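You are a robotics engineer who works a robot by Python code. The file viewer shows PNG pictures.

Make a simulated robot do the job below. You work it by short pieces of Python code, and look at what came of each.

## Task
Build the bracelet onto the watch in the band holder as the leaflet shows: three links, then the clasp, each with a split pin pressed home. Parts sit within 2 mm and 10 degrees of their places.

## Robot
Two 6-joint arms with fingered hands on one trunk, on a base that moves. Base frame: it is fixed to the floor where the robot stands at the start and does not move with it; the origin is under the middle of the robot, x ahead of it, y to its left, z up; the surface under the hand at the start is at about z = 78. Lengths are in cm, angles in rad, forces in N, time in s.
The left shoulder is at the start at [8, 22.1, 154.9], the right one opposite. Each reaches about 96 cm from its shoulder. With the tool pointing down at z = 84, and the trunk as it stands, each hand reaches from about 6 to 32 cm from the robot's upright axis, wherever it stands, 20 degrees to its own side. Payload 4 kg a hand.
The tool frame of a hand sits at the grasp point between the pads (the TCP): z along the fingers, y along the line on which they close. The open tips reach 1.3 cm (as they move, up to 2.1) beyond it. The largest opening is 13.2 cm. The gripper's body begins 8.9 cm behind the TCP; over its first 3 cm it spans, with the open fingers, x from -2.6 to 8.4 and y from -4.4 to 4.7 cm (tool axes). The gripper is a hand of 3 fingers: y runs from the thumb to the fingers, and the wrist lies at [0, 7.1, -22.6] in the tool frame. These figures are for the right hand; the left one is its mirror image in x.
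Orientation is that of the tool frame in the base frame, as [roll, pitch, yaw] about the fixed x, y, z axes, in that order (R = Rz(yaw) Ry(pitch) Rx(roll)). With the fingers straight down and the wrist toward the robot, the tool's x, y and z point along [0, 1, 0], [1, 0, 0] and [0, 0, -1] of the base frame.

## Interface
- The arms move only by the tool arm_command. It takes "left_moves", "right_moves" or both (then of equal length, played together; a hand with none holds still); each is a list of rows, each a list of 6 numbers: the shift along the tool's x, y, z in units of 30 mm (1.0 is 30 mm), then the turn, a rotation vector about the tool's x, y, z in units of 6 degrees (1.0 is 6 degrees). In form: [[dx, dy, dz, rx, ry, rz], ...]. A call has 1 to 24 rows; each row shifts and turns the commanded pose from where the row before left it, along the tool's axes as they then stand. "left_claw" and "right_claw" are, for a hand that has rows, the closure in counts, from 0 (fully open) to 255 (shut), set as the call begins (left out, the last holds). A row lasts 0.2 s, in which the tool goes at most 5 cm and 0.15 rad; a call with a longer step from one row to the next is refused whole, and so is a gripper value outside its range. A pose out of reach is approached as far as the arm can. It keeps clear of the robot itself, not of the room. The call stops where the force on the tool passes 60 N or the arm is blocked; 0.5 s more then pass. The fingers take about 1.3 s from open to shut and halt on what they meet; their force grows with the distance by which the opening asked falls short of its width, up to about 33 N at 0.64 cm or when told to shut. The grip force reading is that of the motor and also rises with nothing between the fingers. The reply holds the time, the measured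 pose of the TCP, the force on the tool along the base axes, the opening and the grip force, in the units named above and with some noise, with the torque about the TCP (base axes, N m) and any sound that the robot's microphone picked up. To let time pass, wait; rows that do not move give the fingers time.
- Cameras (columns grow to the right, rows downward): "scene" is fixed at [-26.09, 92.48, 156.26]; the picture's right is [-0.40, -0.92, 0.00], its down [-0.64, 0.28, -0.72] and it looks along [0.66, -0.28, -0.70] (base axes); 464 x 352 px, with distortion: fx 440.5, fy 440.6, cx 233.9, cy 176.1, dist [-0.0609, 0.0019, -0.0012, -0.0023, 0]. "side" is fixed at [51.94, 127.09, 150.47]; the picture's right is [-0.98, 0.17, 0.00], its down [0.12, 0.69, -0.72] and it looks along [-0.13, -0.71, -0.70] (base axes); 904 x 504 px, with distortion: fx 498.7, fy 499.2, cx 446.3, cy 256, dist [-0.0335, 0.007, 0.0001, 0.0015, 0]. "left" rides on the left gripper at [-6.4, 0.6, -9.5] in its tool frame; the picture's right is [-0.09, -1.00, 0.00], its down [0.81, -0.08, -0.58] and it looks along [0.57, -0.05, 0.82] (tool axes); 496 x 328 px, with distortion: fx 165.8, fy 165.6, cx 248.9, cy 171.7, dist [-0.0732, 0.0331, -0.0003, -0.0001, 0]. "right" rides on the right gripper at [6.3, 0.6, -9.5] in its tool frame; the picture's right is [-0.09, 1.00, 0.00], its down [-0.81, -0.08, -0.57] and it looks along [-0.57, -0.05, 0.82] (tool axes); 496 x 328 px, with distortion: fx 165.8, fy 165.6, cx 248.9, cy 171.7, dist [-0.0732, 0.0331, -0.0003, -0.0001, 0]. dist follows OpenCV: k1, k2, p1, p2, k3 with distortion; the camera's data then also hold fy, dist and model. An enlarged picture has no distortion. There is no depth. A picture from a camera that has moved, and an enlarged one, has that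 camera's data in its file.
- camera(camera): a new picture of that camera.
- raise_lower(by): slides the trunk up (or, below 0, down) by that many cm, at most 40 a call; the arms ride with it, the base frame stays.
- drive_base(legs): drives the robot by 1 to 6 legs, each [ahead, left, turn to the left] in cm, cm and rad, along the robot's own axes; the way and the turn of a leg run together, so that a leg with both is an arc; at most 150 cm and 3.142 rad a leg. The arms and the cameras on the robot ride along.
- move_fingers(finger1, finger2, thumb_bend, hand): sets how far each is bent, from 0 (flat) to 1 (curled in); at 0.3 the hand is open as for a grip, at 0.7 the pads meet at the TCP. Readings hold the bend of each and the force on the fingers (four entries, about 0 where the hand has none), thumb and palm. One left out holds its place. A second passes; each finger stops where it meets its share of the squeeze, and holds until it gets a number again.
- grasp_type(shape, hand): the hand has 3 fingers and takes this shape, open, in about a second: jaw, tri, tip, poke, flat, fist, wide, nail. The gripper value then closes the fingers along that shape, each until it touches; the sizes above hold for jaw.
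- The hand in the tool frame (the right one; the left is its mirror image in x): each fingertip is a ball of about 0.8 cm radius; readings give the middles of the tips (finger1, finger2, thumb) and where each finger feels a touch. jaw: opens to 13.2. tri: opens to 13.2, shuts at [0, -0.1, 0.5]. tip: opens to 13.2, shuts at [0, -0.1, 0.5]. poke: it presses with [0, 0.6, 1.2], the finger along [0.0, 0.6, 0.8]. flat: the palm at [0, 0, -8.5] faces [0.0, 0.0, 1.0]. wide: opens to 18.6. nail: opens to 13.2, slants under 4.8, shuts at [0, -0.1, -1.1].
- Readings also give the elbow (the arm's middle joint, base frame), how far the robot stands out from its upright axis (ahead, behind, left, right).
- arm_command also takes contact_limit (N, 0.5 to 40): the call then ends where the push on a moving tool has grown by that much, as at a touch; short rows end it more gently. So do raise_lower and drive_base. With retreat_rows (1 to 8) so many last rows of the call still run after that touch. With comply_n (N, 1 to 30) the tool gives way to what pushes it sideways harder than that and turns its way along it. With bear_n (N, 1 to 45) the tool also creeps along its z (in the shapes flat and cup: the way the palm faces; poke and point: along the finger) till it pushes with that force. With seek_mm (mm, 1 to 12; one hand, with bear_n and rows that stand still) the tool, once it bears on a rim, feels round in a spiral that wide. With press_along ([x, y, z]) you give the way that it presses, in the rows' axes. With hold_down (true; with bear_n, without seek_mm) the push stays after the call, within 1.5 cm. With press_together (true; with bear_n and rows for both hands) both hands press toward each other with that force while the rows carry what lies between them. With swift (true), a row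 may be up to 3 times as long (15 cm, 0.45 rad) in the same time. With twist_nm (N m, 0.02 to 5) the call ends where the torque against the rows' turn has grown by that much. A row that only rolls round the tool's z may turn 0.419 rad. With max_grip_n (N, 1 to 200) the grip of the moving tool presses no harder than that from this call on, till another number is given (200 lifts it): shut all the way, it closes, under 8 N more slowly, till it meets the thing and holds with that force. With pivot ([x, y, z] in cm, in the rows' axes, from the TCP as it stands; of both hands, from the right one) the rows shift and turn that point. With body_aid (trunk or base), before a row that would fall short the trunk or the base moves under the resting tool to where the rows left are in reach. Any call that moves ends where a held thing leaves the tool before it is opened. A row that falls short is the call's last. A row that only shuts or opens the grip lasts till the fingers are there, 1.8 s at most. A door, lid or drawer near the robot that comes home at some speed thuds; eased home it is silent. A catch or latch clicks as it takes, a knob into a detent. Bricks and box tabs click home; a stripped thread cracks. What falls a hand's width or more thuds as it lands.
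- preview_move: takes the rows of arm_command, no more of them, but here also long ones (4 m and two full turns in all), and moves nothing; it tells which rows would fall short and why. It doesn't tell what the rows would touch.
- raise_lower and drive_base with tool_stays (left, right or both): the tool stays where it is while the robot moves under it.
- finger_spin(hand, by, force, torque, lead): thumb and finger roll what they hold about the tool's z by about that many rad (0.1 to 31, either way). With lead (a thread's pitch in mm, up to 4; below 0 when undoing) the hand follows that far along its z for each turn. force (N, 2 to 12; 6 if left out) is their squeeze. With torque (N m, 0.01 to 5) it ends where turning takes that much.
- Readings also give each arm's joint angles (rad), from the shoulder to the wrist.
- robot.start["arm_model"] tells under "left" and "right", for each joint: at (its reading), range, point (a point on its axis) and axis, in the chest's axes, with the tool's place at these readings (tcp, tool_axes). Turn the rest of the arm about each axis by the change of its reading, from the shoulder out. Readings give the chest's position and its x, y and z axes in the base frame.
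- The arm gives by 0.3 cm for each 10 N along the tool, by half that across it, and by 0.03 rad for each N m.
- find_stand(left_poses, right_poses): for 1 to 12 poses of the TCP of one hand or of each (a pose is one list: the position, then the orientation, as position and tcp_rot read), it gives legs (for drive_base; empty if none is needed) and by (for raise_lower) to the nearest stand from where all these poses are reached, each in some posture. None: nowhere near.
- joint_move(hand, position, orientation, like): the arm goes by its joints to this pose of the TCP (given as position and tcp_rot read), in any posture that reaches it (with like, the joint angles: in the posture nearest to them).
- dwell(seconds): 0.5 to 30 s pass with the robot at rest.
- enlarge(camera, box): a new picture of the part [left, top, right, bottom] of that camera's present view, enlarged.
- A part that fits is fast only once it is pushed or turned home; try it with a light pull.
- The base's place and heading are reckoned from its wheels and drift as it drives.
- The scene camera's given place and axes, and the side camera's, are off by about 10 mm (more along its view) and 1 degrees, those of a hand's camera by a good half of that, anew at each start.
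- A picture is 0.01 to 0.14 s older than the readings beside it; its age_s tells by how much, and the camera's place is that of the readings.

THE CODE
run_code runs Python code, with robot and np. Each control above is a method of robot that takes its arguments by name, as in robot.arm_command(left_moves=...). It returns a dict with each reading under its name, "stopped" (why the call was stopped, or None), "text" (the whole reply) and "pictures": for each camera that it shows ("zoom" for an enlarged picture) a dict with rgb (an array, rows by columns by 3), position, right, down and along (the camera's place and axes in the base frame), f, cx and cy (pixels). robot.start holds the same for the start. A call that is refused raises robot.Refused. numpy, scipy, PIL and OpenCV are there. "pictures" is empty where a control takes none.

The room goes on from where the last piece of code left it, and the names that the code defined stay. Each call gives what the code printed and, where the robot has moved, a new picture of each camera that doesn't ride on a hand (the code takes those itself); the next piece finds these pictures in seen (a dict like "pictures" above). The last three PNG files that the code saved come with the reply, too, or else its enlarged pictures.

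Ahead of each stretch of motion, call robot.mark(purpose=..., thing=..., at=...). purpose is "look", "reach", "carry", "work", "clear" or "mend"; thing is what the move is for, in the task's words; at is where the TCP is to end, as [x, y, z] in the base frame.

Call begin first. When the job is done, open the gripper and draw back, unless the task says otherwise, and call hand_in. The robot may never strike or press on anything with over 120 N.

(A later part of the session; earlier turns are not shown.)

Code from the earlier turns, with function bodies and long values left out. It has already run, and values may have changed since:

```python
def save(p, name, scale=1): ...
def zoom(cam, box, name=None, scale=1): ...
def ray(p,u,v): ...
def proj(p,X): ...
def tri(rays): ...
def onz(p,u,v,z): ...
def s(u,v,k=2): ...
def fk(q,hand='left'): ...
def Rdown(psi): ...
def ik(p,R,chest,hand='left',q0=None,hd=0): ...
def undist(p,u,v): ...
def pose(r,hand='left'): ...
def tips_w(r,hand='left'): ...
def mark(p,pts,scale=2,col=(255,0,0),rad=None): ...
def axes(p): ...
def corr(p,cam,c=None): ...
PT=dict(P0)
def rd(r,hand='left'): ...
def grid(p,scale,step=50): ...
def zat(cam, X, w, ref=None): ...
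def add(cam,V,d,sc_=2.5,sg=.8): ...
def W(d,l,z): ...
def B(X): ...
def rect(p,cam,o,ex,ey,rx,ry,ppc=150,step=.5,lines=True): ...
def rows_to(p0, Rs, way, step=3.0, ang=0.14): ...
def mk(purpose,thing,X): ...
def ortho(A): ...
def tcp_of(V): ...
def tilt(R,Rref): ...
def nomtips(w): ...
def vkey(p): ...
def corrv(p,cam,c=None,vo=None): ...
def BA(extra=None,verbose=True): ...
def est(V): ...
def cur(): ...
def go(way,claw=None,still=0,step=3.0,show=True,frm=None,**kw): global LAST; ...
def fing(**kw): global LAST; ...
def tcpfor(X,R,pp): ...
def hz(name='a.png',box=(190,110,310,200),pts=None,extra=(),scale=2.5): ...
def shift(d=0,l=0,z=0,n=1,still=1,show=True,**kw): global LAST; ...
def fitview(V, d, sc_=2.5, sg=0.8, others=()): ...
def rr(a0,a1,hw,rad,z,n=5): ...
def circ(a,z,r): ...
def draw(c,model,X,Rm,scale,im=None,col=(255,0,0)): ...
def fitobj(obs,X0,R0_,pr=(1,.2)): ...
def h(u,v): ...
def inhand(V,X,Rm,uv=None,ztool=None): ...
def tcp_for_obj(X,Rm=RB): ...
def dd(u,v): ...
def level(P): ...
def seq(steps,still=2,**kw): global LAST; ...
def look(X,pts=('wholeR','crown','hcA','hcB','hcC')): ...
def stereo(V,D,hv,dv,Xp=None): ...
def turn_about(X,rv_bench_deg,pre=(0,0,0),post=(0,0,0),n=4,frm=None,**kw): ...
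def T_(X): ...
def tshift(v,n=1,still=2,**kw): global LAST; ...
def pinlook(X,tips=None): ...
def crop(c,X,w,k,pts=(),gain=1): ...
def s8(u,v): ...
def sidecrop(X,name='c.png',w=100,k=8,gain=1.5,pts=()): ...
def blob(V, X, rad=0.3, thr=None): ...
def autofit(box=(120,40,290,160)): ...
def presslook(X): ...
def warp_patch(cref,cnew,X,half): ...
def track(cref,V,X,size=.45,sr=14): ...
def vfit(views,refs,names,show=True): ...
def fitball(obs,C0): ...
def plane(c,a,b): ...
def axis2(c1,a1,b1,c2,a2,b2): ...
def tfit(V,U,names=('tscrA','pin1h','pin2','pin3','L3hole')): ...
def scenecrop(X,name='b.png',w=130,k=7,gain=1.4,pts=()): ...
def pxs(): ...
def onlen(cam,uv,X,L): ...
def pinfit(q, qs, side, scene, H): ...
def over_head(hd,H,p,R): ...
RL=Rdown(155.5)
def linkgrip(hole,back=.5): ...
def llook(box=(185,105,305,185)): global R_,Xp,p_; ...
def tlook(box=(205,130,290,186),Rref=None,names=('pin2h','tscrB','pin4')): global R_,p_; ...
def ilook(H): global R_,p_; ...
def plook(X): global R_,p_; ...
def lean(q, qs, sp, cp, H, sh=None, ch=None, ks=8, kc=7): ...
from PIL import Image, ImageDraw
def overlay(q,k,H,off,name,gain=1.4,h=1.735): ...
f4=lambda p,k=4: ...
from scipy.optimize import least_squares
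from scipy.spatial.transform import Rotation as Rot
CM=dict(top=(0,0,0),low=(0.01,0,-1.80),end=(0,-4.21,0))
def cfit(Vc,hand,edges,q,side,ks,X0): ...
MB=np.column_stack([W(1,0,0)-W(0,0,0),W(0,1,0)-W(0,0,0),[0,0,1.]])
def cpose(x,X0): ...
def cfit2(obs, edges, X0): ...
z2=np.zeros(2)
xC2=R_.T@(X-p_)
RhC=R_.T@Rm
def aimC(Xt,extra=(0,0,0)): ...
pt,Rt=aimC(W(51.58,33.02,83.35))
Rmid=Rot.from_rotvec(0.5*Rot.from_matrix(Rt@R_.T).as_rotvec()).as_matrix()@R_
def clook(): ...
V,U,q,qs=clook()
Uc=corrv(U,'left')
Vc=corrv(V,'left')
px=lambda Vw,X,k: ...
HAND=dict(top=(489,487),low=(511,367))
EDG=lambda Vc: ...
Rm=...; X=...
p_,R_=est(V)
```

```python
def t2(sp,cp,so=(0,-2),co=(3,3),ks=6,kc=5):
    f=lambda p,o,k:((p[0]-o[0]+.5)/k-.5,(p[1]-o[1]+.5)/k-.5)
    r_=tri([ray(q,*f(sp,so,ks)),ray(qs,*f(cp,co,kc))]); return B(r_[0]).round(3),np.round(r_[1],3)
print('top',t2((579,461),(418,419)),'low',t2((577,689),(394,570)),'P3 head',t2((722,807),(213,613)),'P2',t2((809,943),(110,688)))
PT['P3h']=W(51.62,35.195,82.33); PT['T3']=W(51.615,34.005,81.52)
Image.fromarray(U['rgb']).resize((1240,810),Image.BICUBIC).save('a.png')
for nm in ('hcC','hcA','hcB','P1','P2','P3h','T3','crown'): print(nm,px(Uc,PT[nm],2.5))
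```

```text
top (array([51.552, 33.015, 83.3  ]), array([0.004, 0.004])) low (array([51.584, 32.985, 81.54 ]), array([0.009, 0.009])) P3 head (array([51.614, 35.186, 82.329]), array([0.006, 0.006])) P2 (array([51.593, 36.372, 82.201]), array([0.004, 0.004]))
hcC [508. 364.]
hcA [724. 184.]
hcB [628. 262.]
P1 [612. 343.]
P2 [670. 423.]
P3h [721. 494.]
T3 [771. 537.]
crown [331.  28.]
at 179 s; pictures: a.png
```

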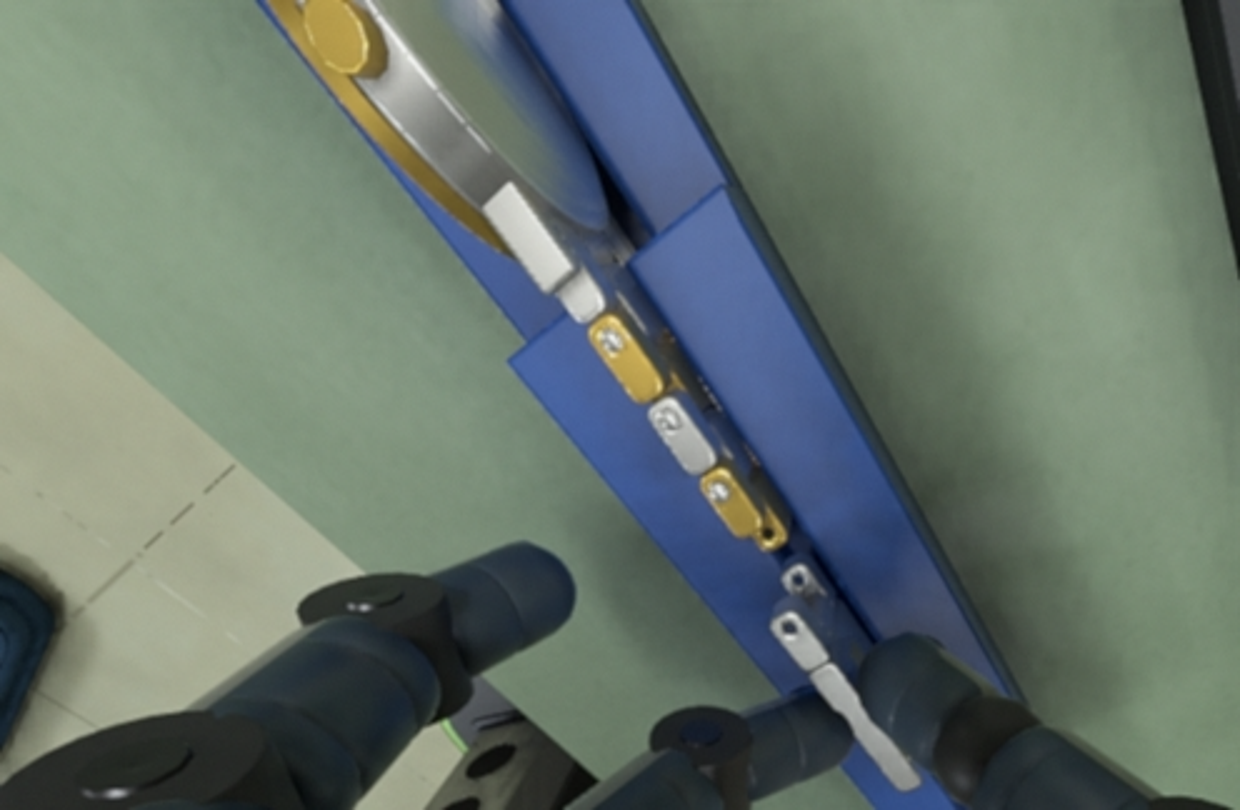

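```python
fitview(V,{'P3h':(312,143),'T3':(436,250)},others=[(U,{'hcC':(507,361),'hcA':(723,184),'hcB':(628,262),'P1':(610,341),'P2':(668,421)})])
Uc=corrv(U,'left');Vc=corrv(V,'left')
X,Rm=cfit2([(Vc,2.5,z2,1,HAND),(Uc,2.5,z2,1,dict(end=(909,786))),
 (q,6,np.array([0,-2]),.6,dict(top=(579,461),low=(577,689),end=(299,64))),(qs,5,np.array([3,3]),.7,dict(top=(418,419),low=(394,570)))],EDG(Vc),W(51.6,33,83.3))
p_,R_=est(V); print('in tool',(R_.T@(X-p_)).round(3), B(p_))
for z in (83.3,83.4): print(B(onz(q,(299+.5)/6-.5,(64+2.5)/6-.5,z)).round(2), B(onz(Uc,*h(909,786),z)).round(2))
```

```text
view off [-0.013 -0.054  0.085] res [-0.5 -0.3  0.7  0.5  0.2  0.5 -0.3 -0.4 -0.6 -0.6  0.1  0.4  0.3  0.1]
hole [51.573 33.045 83.32 ] rot deg about D,L,z [-0.79  0.04  0.55] res [ 0.4  2.7  1.5 -0.4  2.8  3.6 -0.9  0.3  2.2  2.3 -2.3 -2.6 -3.  -0.8
 -1.8  3.7 -3.4  0.2  0.1 -0.7]
  footF [51.569 33.261 80.897]
  footR [51.612 28.862 80.958]
  topR [51.613 28.895 83.378]
in tool [-1.151  0.828 -0.111] [51.56021761 31.6249247  83.23741197]
[51.57 28.86 83.3 ] [51.58 29.04 83.3 ]
[51.61 28.98 83.4 ] [51.62 29.13 83.4 ]
at 179 s; pictures: none, as the robot has not moved
```

```python
r=seq([(0.01,0,-0.4,6),(0.01,0.03,-0.62,7)],still=3,contact_limit=2)
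V,U,q,qs=clook()
```

```text
t 182.2 stop None bench [51.53 31.63 82.37] rot [-3.139, -0.02, -1.93] F [-0.7, 0.4, 0.1] w 5.02 g 1.8
  tips [[-1.22, 5.17, 0.47], [1.19, 0.45, 0.36], [0.03, -1.21, 0.4]] ff [0.1, 2.2, 0.0, 0.1, 2.1, 0.0] q [0.757, -0.04, 0.0, 1.599, 0.66, -1.286, 1.929]
  meanF bench [-0.22  0.08 -0.28]
   [None, [0.79, -0.06, 0.38], [0.43, -0.57, 0.49]] []
vfit ['hcB', 'P1', 'P2'] off [ 0.027 -0.058 -0.004] rms 0.26
pred link [51.48 31.67 82.42] [-1.94  1.15  1.94]
at 182 s; pictures: scene, side, a.png, c.png, b.png
```

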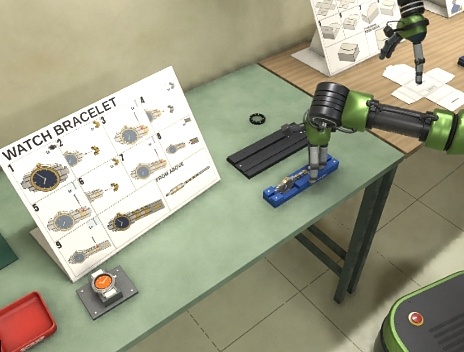

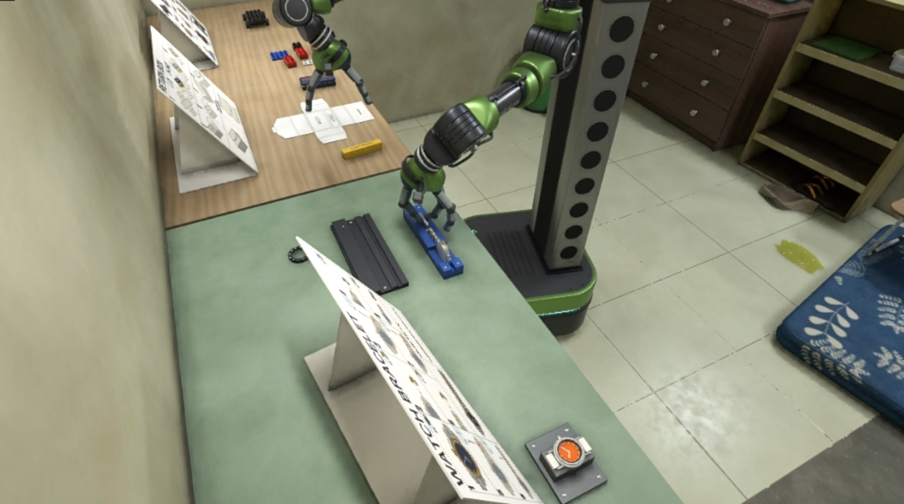

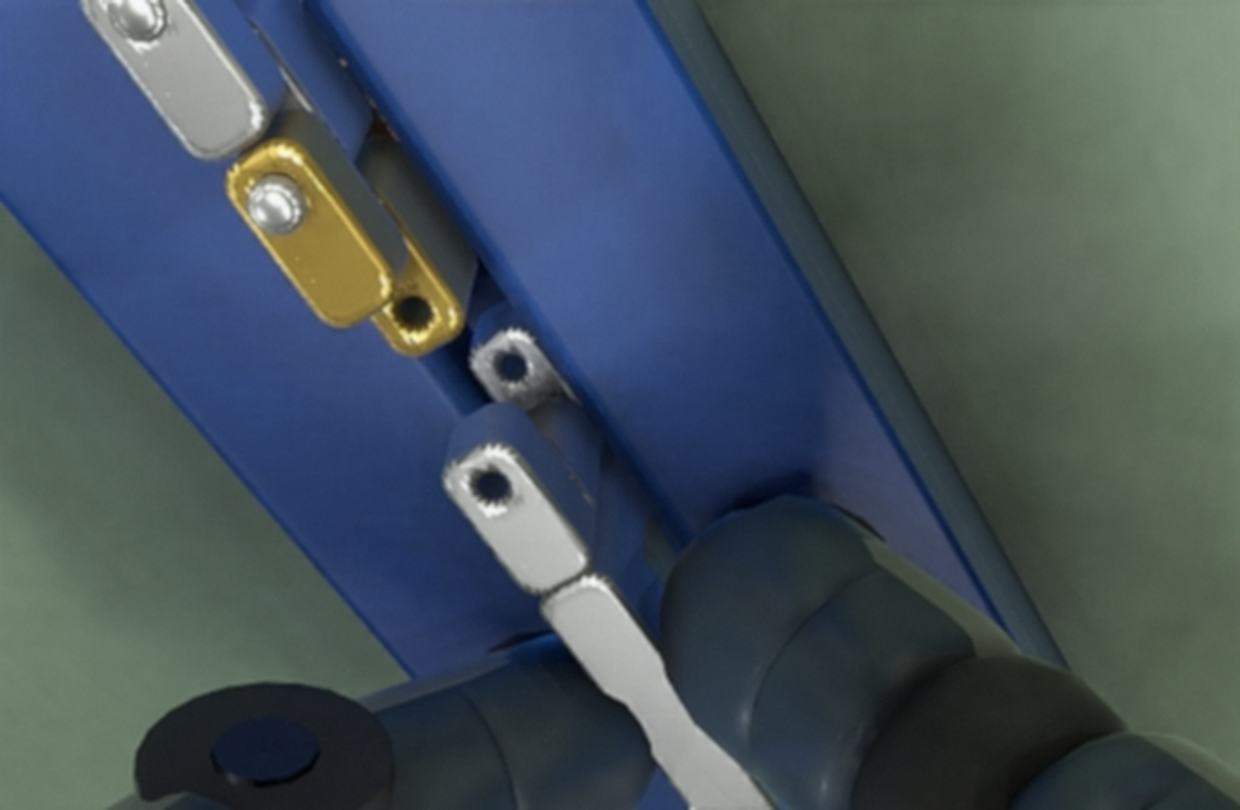

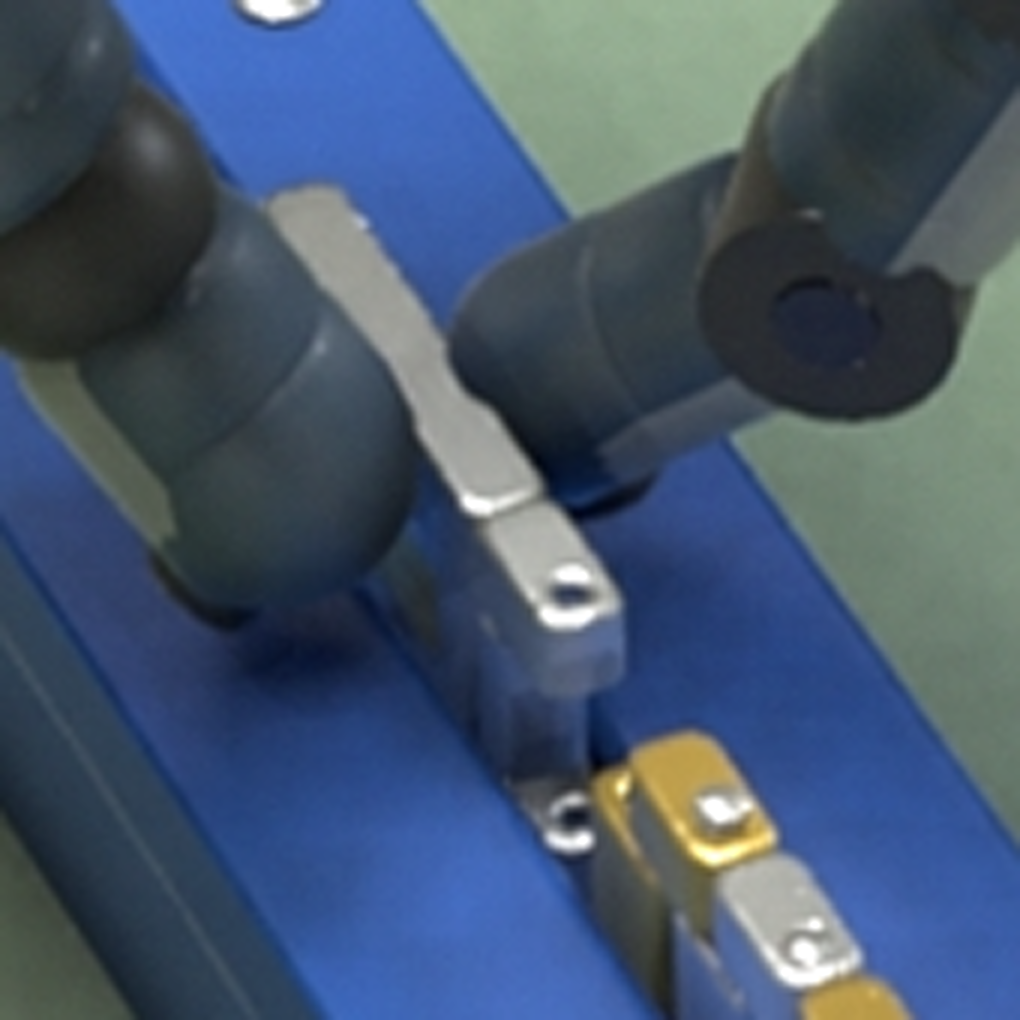

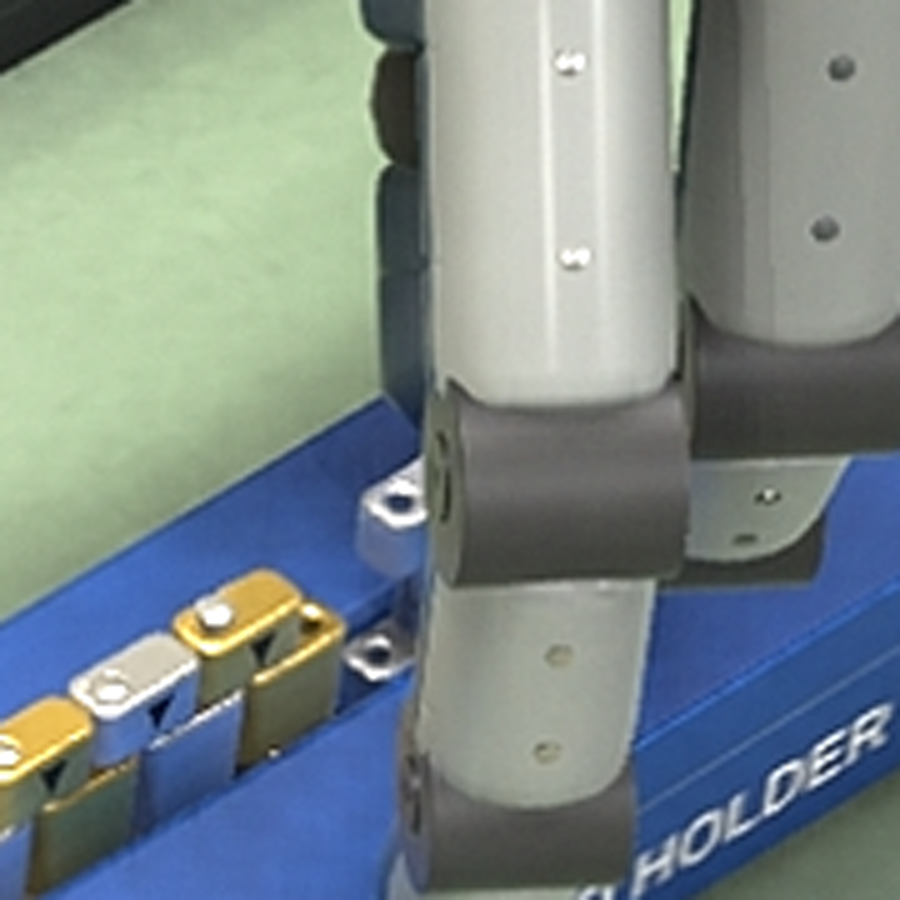

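```python
print('top',t2((570,591),(401,502)),'low',t2((572,817),(378,655)))
fitview(V,{'P3h':(277,204),'T3':(412,313),'P2':(139,12)},others=[(U,{})])
Uc=corrv(U,'left');Vc=corrv(V,'left')
HAND=dict(top=(490,486),low=(512,367))
X,Rm=cfit2([(Vc,2.5,z2,1,HAND),
 (q,6,np.array([0,-2]),.6,dict(top=(570,591),low=(572,817),end=(299,192))),(qs,5,np.array([3,3]),.7,dict(top=(401,502),low=(378,655)))],EDG(Vc),W(51.6,33,82.3))
p_,R_=est(V); print('in tool',(R_.T@(X-p_)).round(3), B(p_))
```

```text
top (array([51.615, 32.989, 82.304]), array([0.002, 0.002])) low (array([51.624, 32.97 , 80.529]), array([0.001, 0.001]))
view off [ 0.022 -0.067  0.019] res [-0.4 -0.4  1.2 -0.4 -0.5  0.7]
hole [51.624 33.022 82.325] rot deg about D,L,z [-0.78  0.32  0.36] res [ 0.9  2.   1.2 -0.3  0.4  0.3  2.   1.6 -2.9 -2.4 -2.3 -0.3 -1.1  1.8
 -2.5  0.2  0.5 -1.1]
  footF [51.609 33.239 79.902]
  footR [51.636 28.839 79.962]
  topR [51.65  28.872 82.381]
in tool [-1.106  0.826 -0.008] [51.63985578 31.64117686 82.34295782]
at 182 s; pictures: none, as the robot has not moved
```

```python
r=seq([(-0.005,0,-0.10,2),(0,0.72,0,12)],still=3,contact_limit=1.5)
V,U,q,qs=clook()
```

```text
t 185.8 stop None bench [51.66 32.38 82.09] rot [-3.139, -0.02, -1.93] F [-0.6, 0.1, -0.3] w 4.99 g 2.5
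  tips [[-1.22, 5.17, 0.47], [1.19, 0.45, 0.36], [0.03, -1.21, 0.4]] ff [0.1, 2.1, 0.0, 0.0, 2.2, 0.1] q [0.777, -0.031, 0.0, 1.585, 0.665, -1.295, 1.909]
  meanF bench [-0.19 -0.23 -0.1 ]
   [None, [0.75, -0.16, 0.32], [0.47, -0.63, 0.37]] []
vfit ['hcA', 'hcB', 'P1', 'P2', 'P2'] off [ 0.05  -0.067  0.149] rms 0.52
pred link [51.46 32.44 82.39] [-1.96  1.08  2.02]
at 186 s; pictures: scene, side, a.png, c.png, b.png
```

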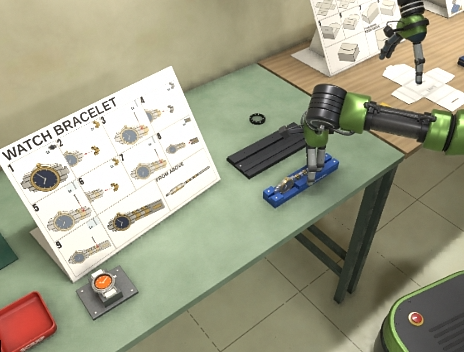

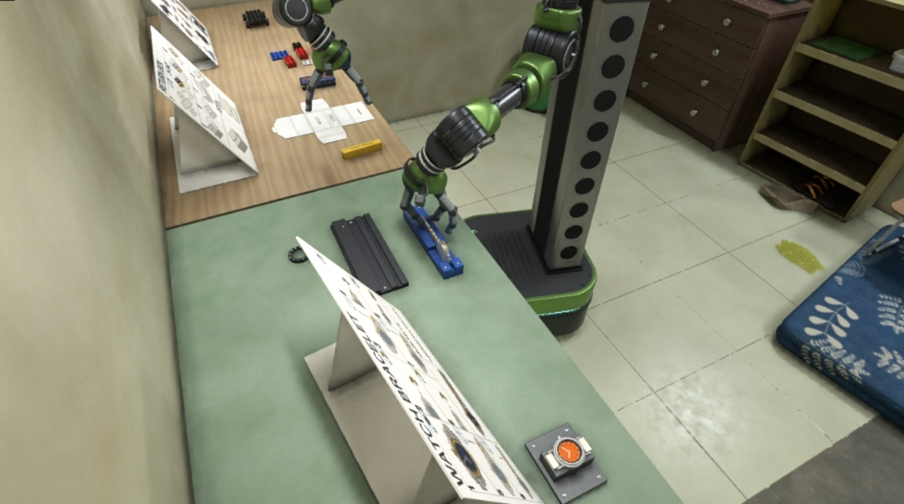

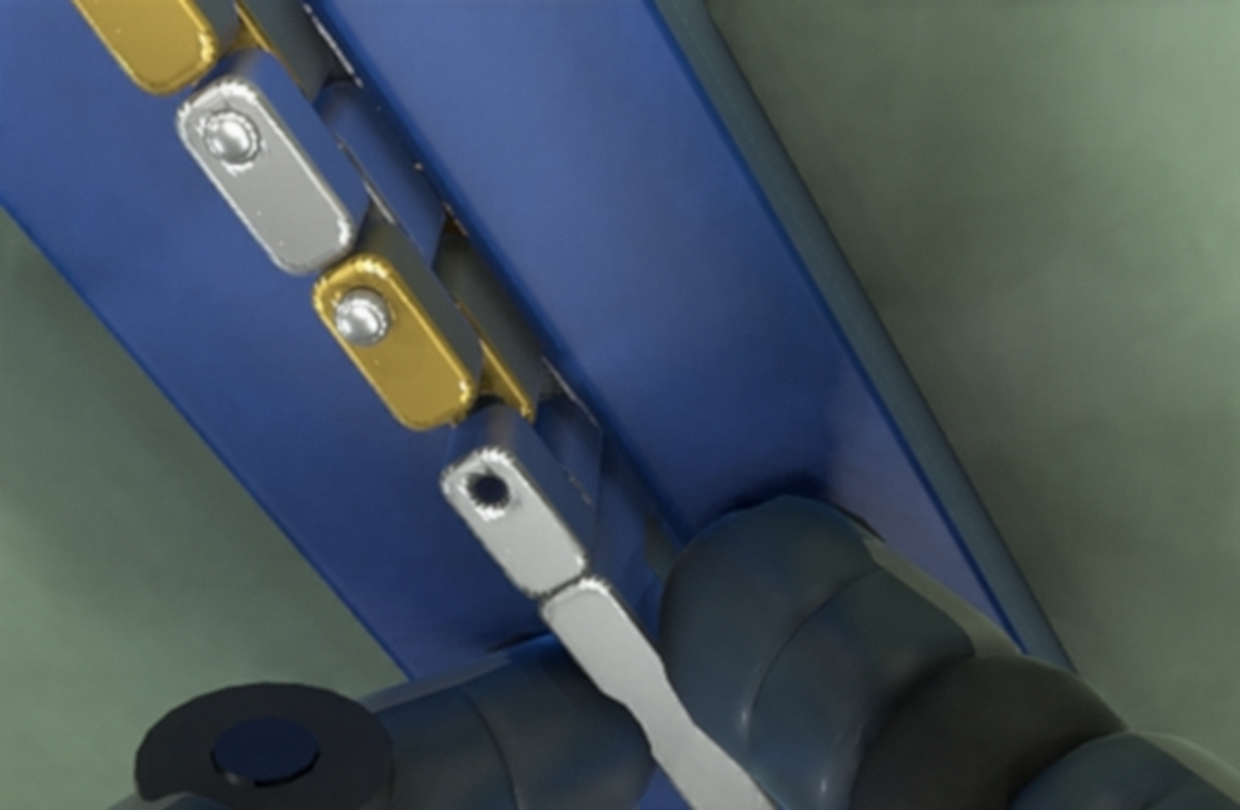

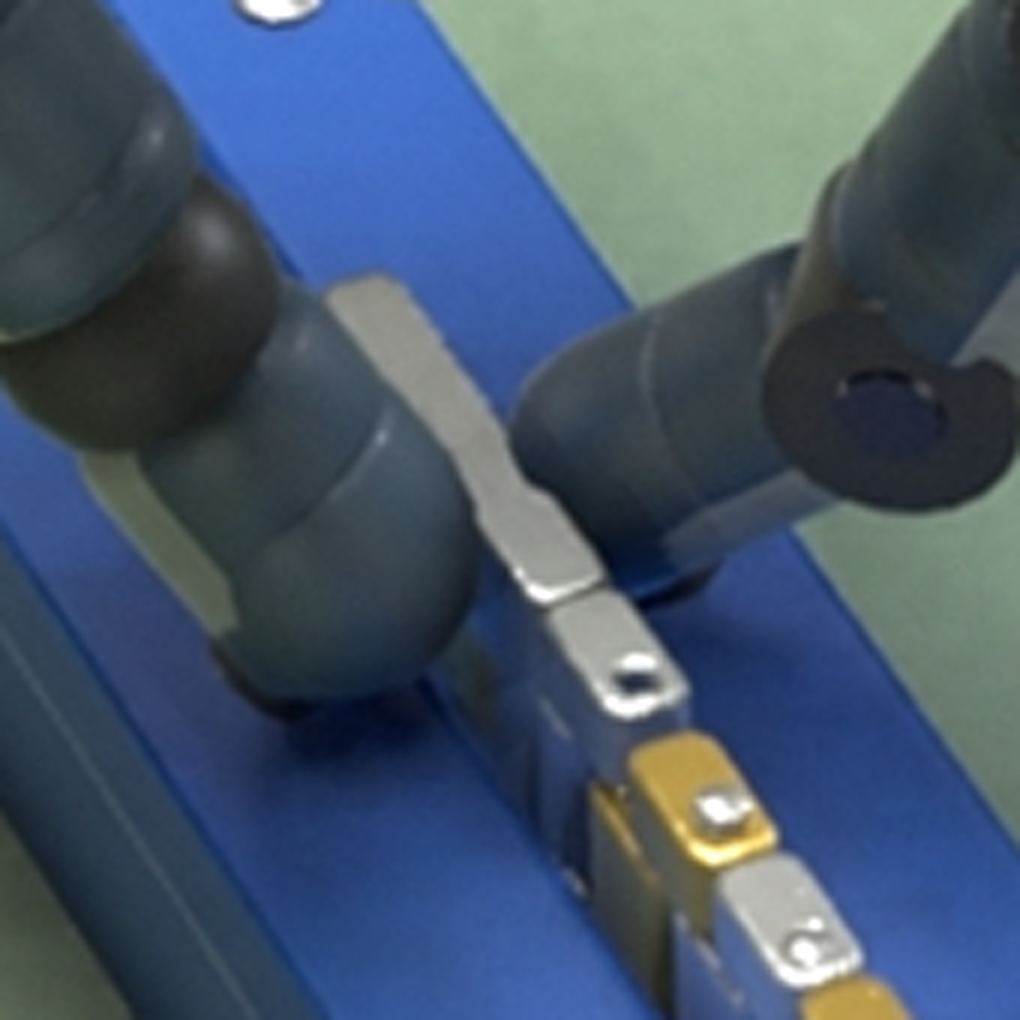

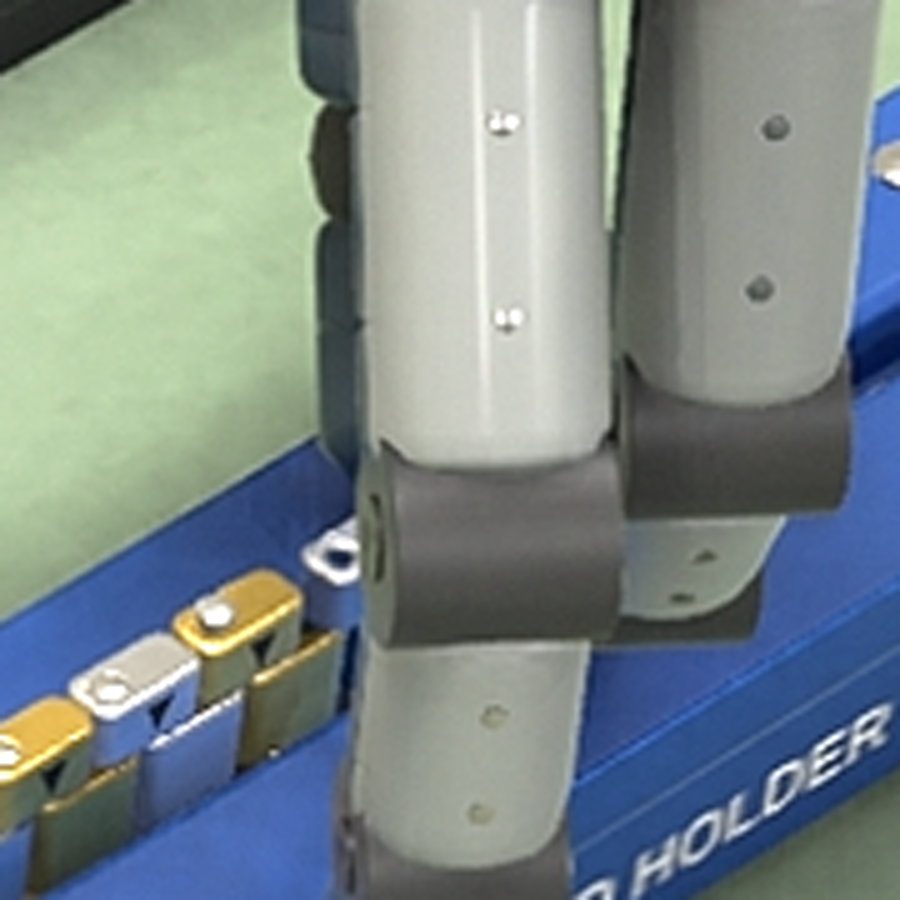

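```python
print('top',t2((633,680),(340,554)))
fitview(V,{'P3h':(362,317),'P2':(232,138)},others=[(U,{})])
Vc=corrv(V,'left')
for z in (82.2,82.23): print(B(onz(Vc,*h(489,488),z)).round(3))
print(B(onz(Vc,*h(362,317),82.33)).round(3),B(onz(Vc,*h(232,138),82.21)).round(3))
```

```text
top (array([51.554, 33.756, 82.193]), array([0.013, 0.013]))
view off [-0.    -0.086  0.015] res [ 0.1 -0.1 -0.1  0.2]
[51.555 33.812 82.2  ]
[51.567 33.825 82.23 ]
[51.617 35.195 82.33 ] [51.593 36.382 82.21 ]
at 186 s; pictures: none, as the robot has not moved
```

```python
r=seq([(0.05,0.205,-0.01,5)],still=3,contact_limit=1.5)
V,U,q,qs=clook()
```

```text
t 187.6 stop None bench [51.56 32.46 82.24] rot [-3.139, -0.02, -1.93] F [1.0, -0.5, 0.9] w 4.99 g 2.1
  tips [[-1.22, 5.17, 0.47], [1.19, 0.45, 0.36], [0.03, -1.21, 0.4]] ff [0.1, 2.2, 0.0, 0.0, 2.1, 0.0] q [0.78, -0.03, 0.0, 1.581, 0.665, -1.295, 1.906]
  meanF bench [-0.04  0.12 -0.17]
   [None, [0.8, -0.12, 0.43], [0.49, -0.6, 0.44]] []
vfit ['hcA', 'hcB', 'hcC', 'P1', 'P2', 'P2'] off [0.082 0.01  0.089] rms 0.5
pred link [51.46 32.56 82.33] [-1.9   1.    2.05]
at 188 s; pictures: scene, side, a.png, c.png, b.png
```

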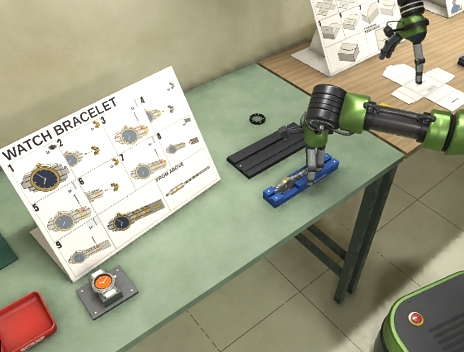

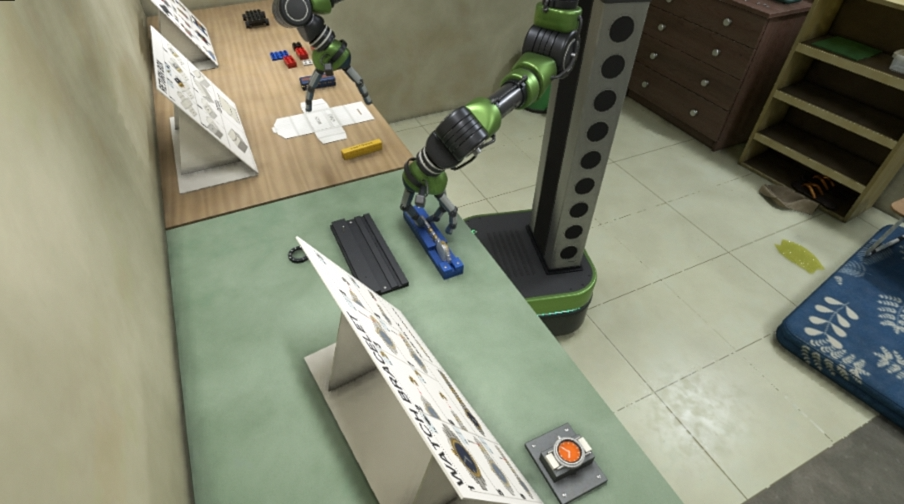

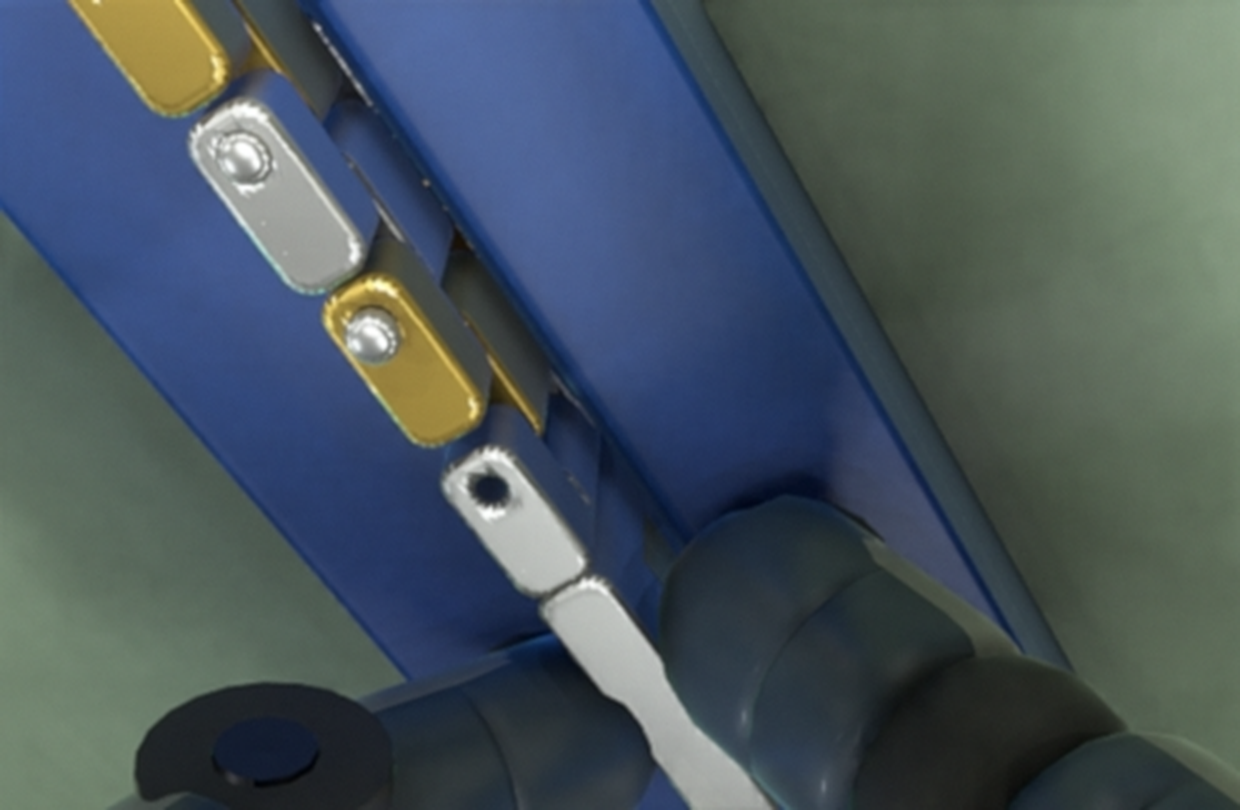

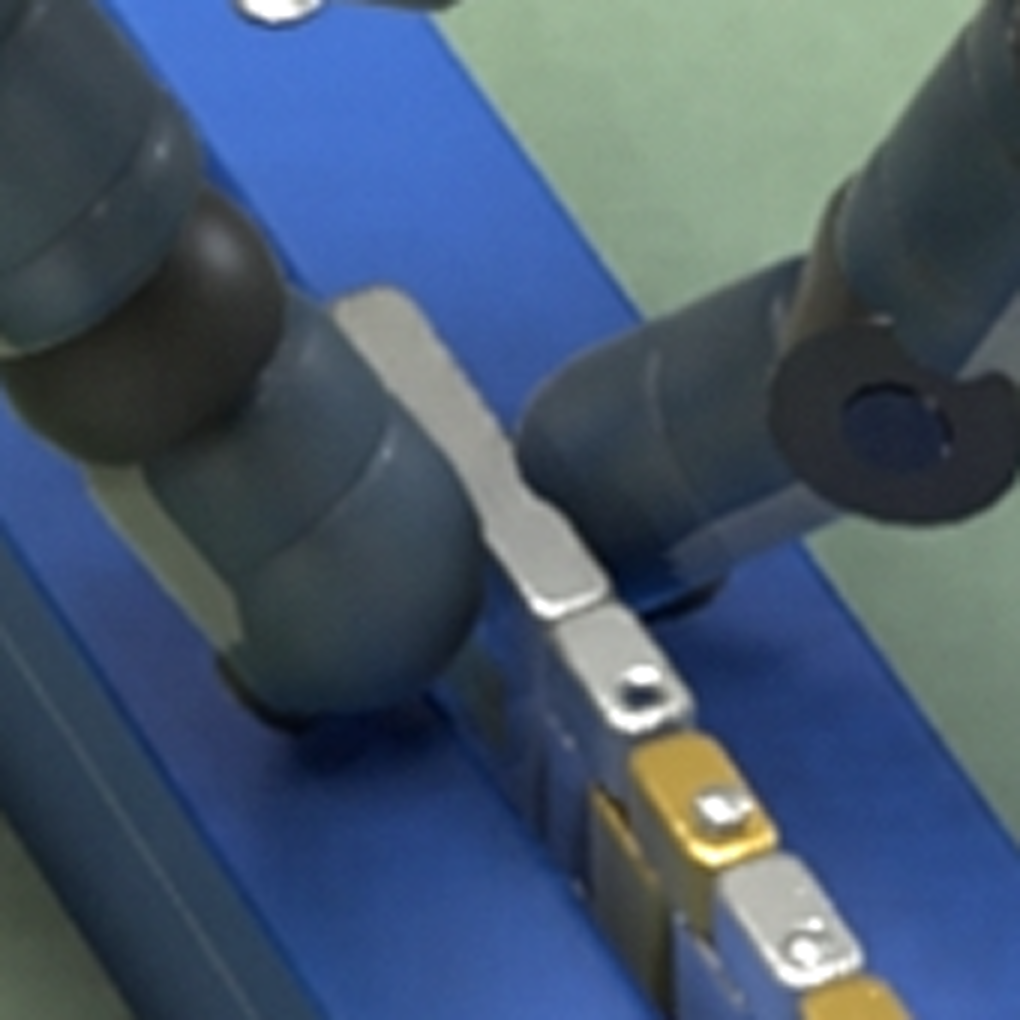

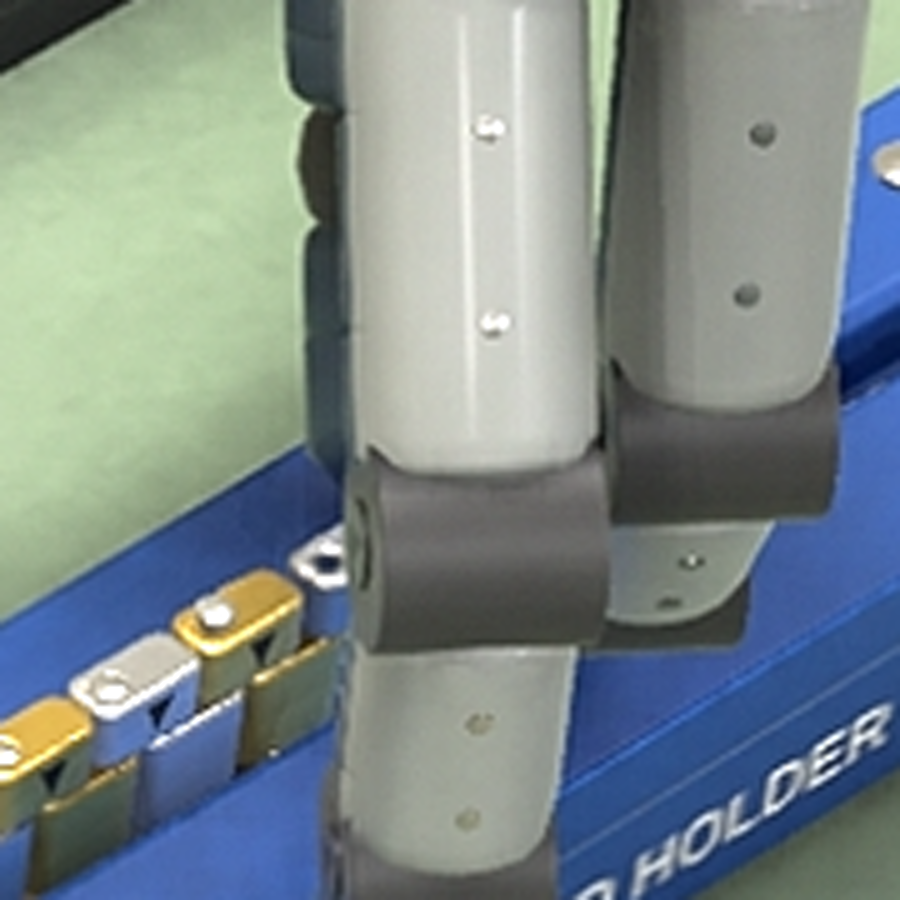

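```python
print('top',t2((641,692),(327,561)))
fitview(V,{'P3h':(374,336),'P2':(244,158)},others=[(U,{})])
Vc=corrv(V,'left')
print(B(onz(Vc,*h(489,488),82.21)).round(3))
print(px(Vc,W(51.615,33.995,82.21),2.5))
```

```text
top (array([51.561, 33.897, 82.2  ]), array([0.005, 0.005]))
view off [ 0.031 -0.014 -0.027] res [-0.1 -0.2  0.2  0.2]
[51.574 33.951 82.21 ]
[490. 480.]
at 188 s; pictures: none, as the robot has not moved
```

```python
r=seq([(0.045,0.07,0.0,2)],still=3)
V,U,q,qs=clook()
```

```text
t 188.7 stop None bench [51.69 32.55 82.25] rot [-3.139, -0.02, -1.93] F [-0.2, -0.1, 0.9] w 4.99 g 2.2
  tips [[-1.22, 5.17, 0.47], [1.19, 0.45, 0.36], [0.03, -1.21, 0.4]] ff [0.1, 2.1, 0.1, 0.0, 2.0, 0.1] q [0.782, -0.026, 0.0, 1.581, 0.665, -1.299, 1.908]
  meanF bench [-0.27  0.07 -0.58]
   [None, [0.8, -0.05, 0.36], [0.37, -0.62, 0.5]] []
vfit ['hcA', 'hcB', 'hcC', 'P1', 'P2', 'P2'] off [0.116 0.07  0.121] rms 0.36
pred link [51.54 32.66 82.41] [-1.88  1.02  1.99]
at 189 s; pictures: scene, side, a.png, c.png, b.png
```

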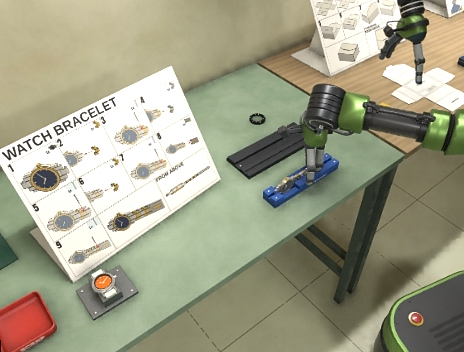

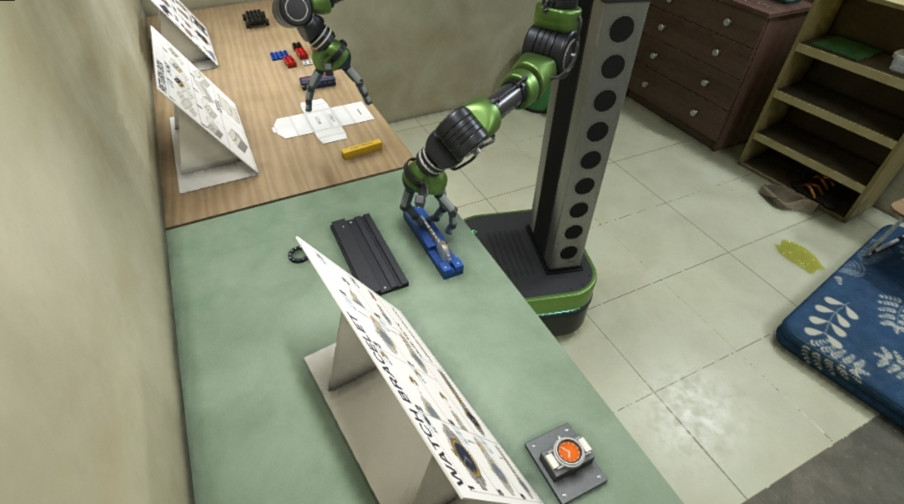

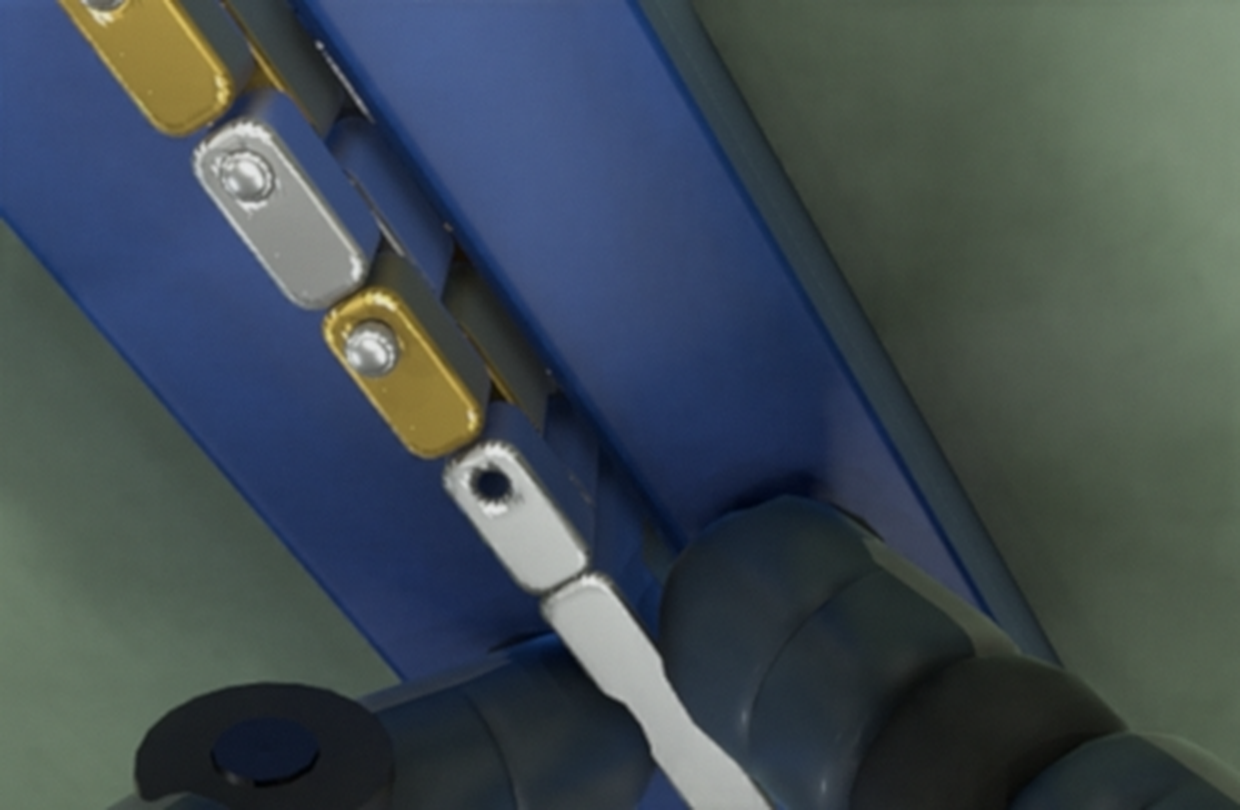

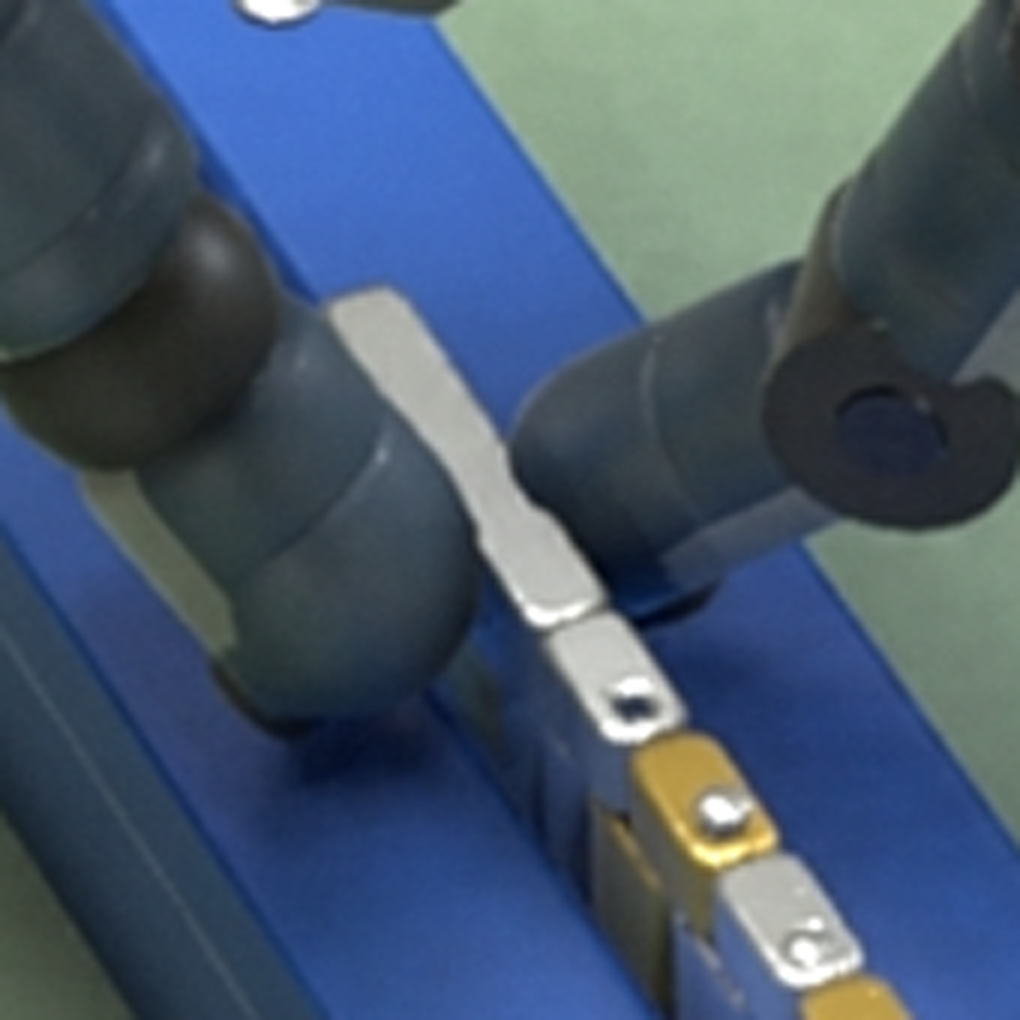

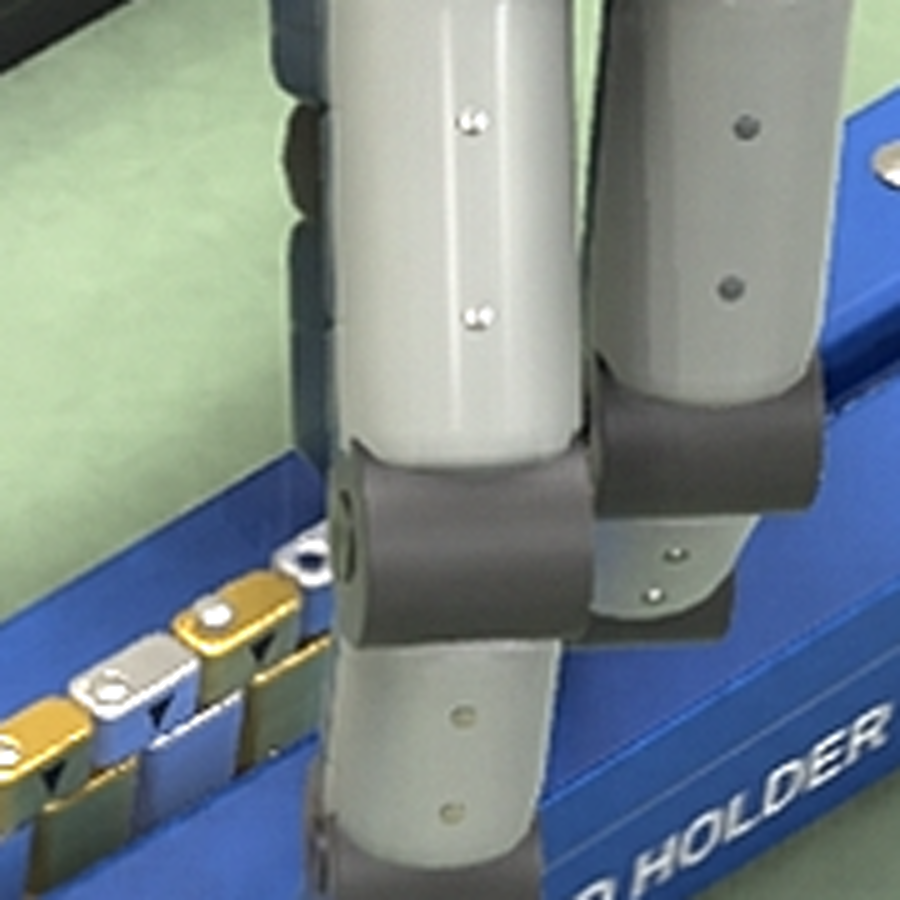

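```python
print('top',t2((635,703),(311,560)),'P3h',t2((722,809),(213,613)),'P2',t2((809,944),(110,689)))
fitview(V,{'P3h':(371,349),'P2':(248,178)},others=[(U,{})])
Vc=corrv(V,'left')
print(B(onz(Vc,*h(490,484),82.21)).round(3))
V2=zoom('left',(215,130,255,157)); Image.fromarray(V2['rgb']).resize((1240,int(1240*V2['rgb'].shape[0]/V2['rgb'].shape[1])),Image.BICUBIC).save('a.png')
```

```text
top (array([51.643, 34.   , 82.218]), array([0., 0.])) P3h (array([51.617, 35.186, 82.321]), array([0.011, 0.011])) P2 (array([51.592, 36.371, 82.191]), array([0.003, 0.003]))
view off [0.078 0.048 0.018] res [ 0.9  0.4 -0.8 -0.5]
[51.656 34.033 82.21 ]
at 189 s; pictures: a.png
```

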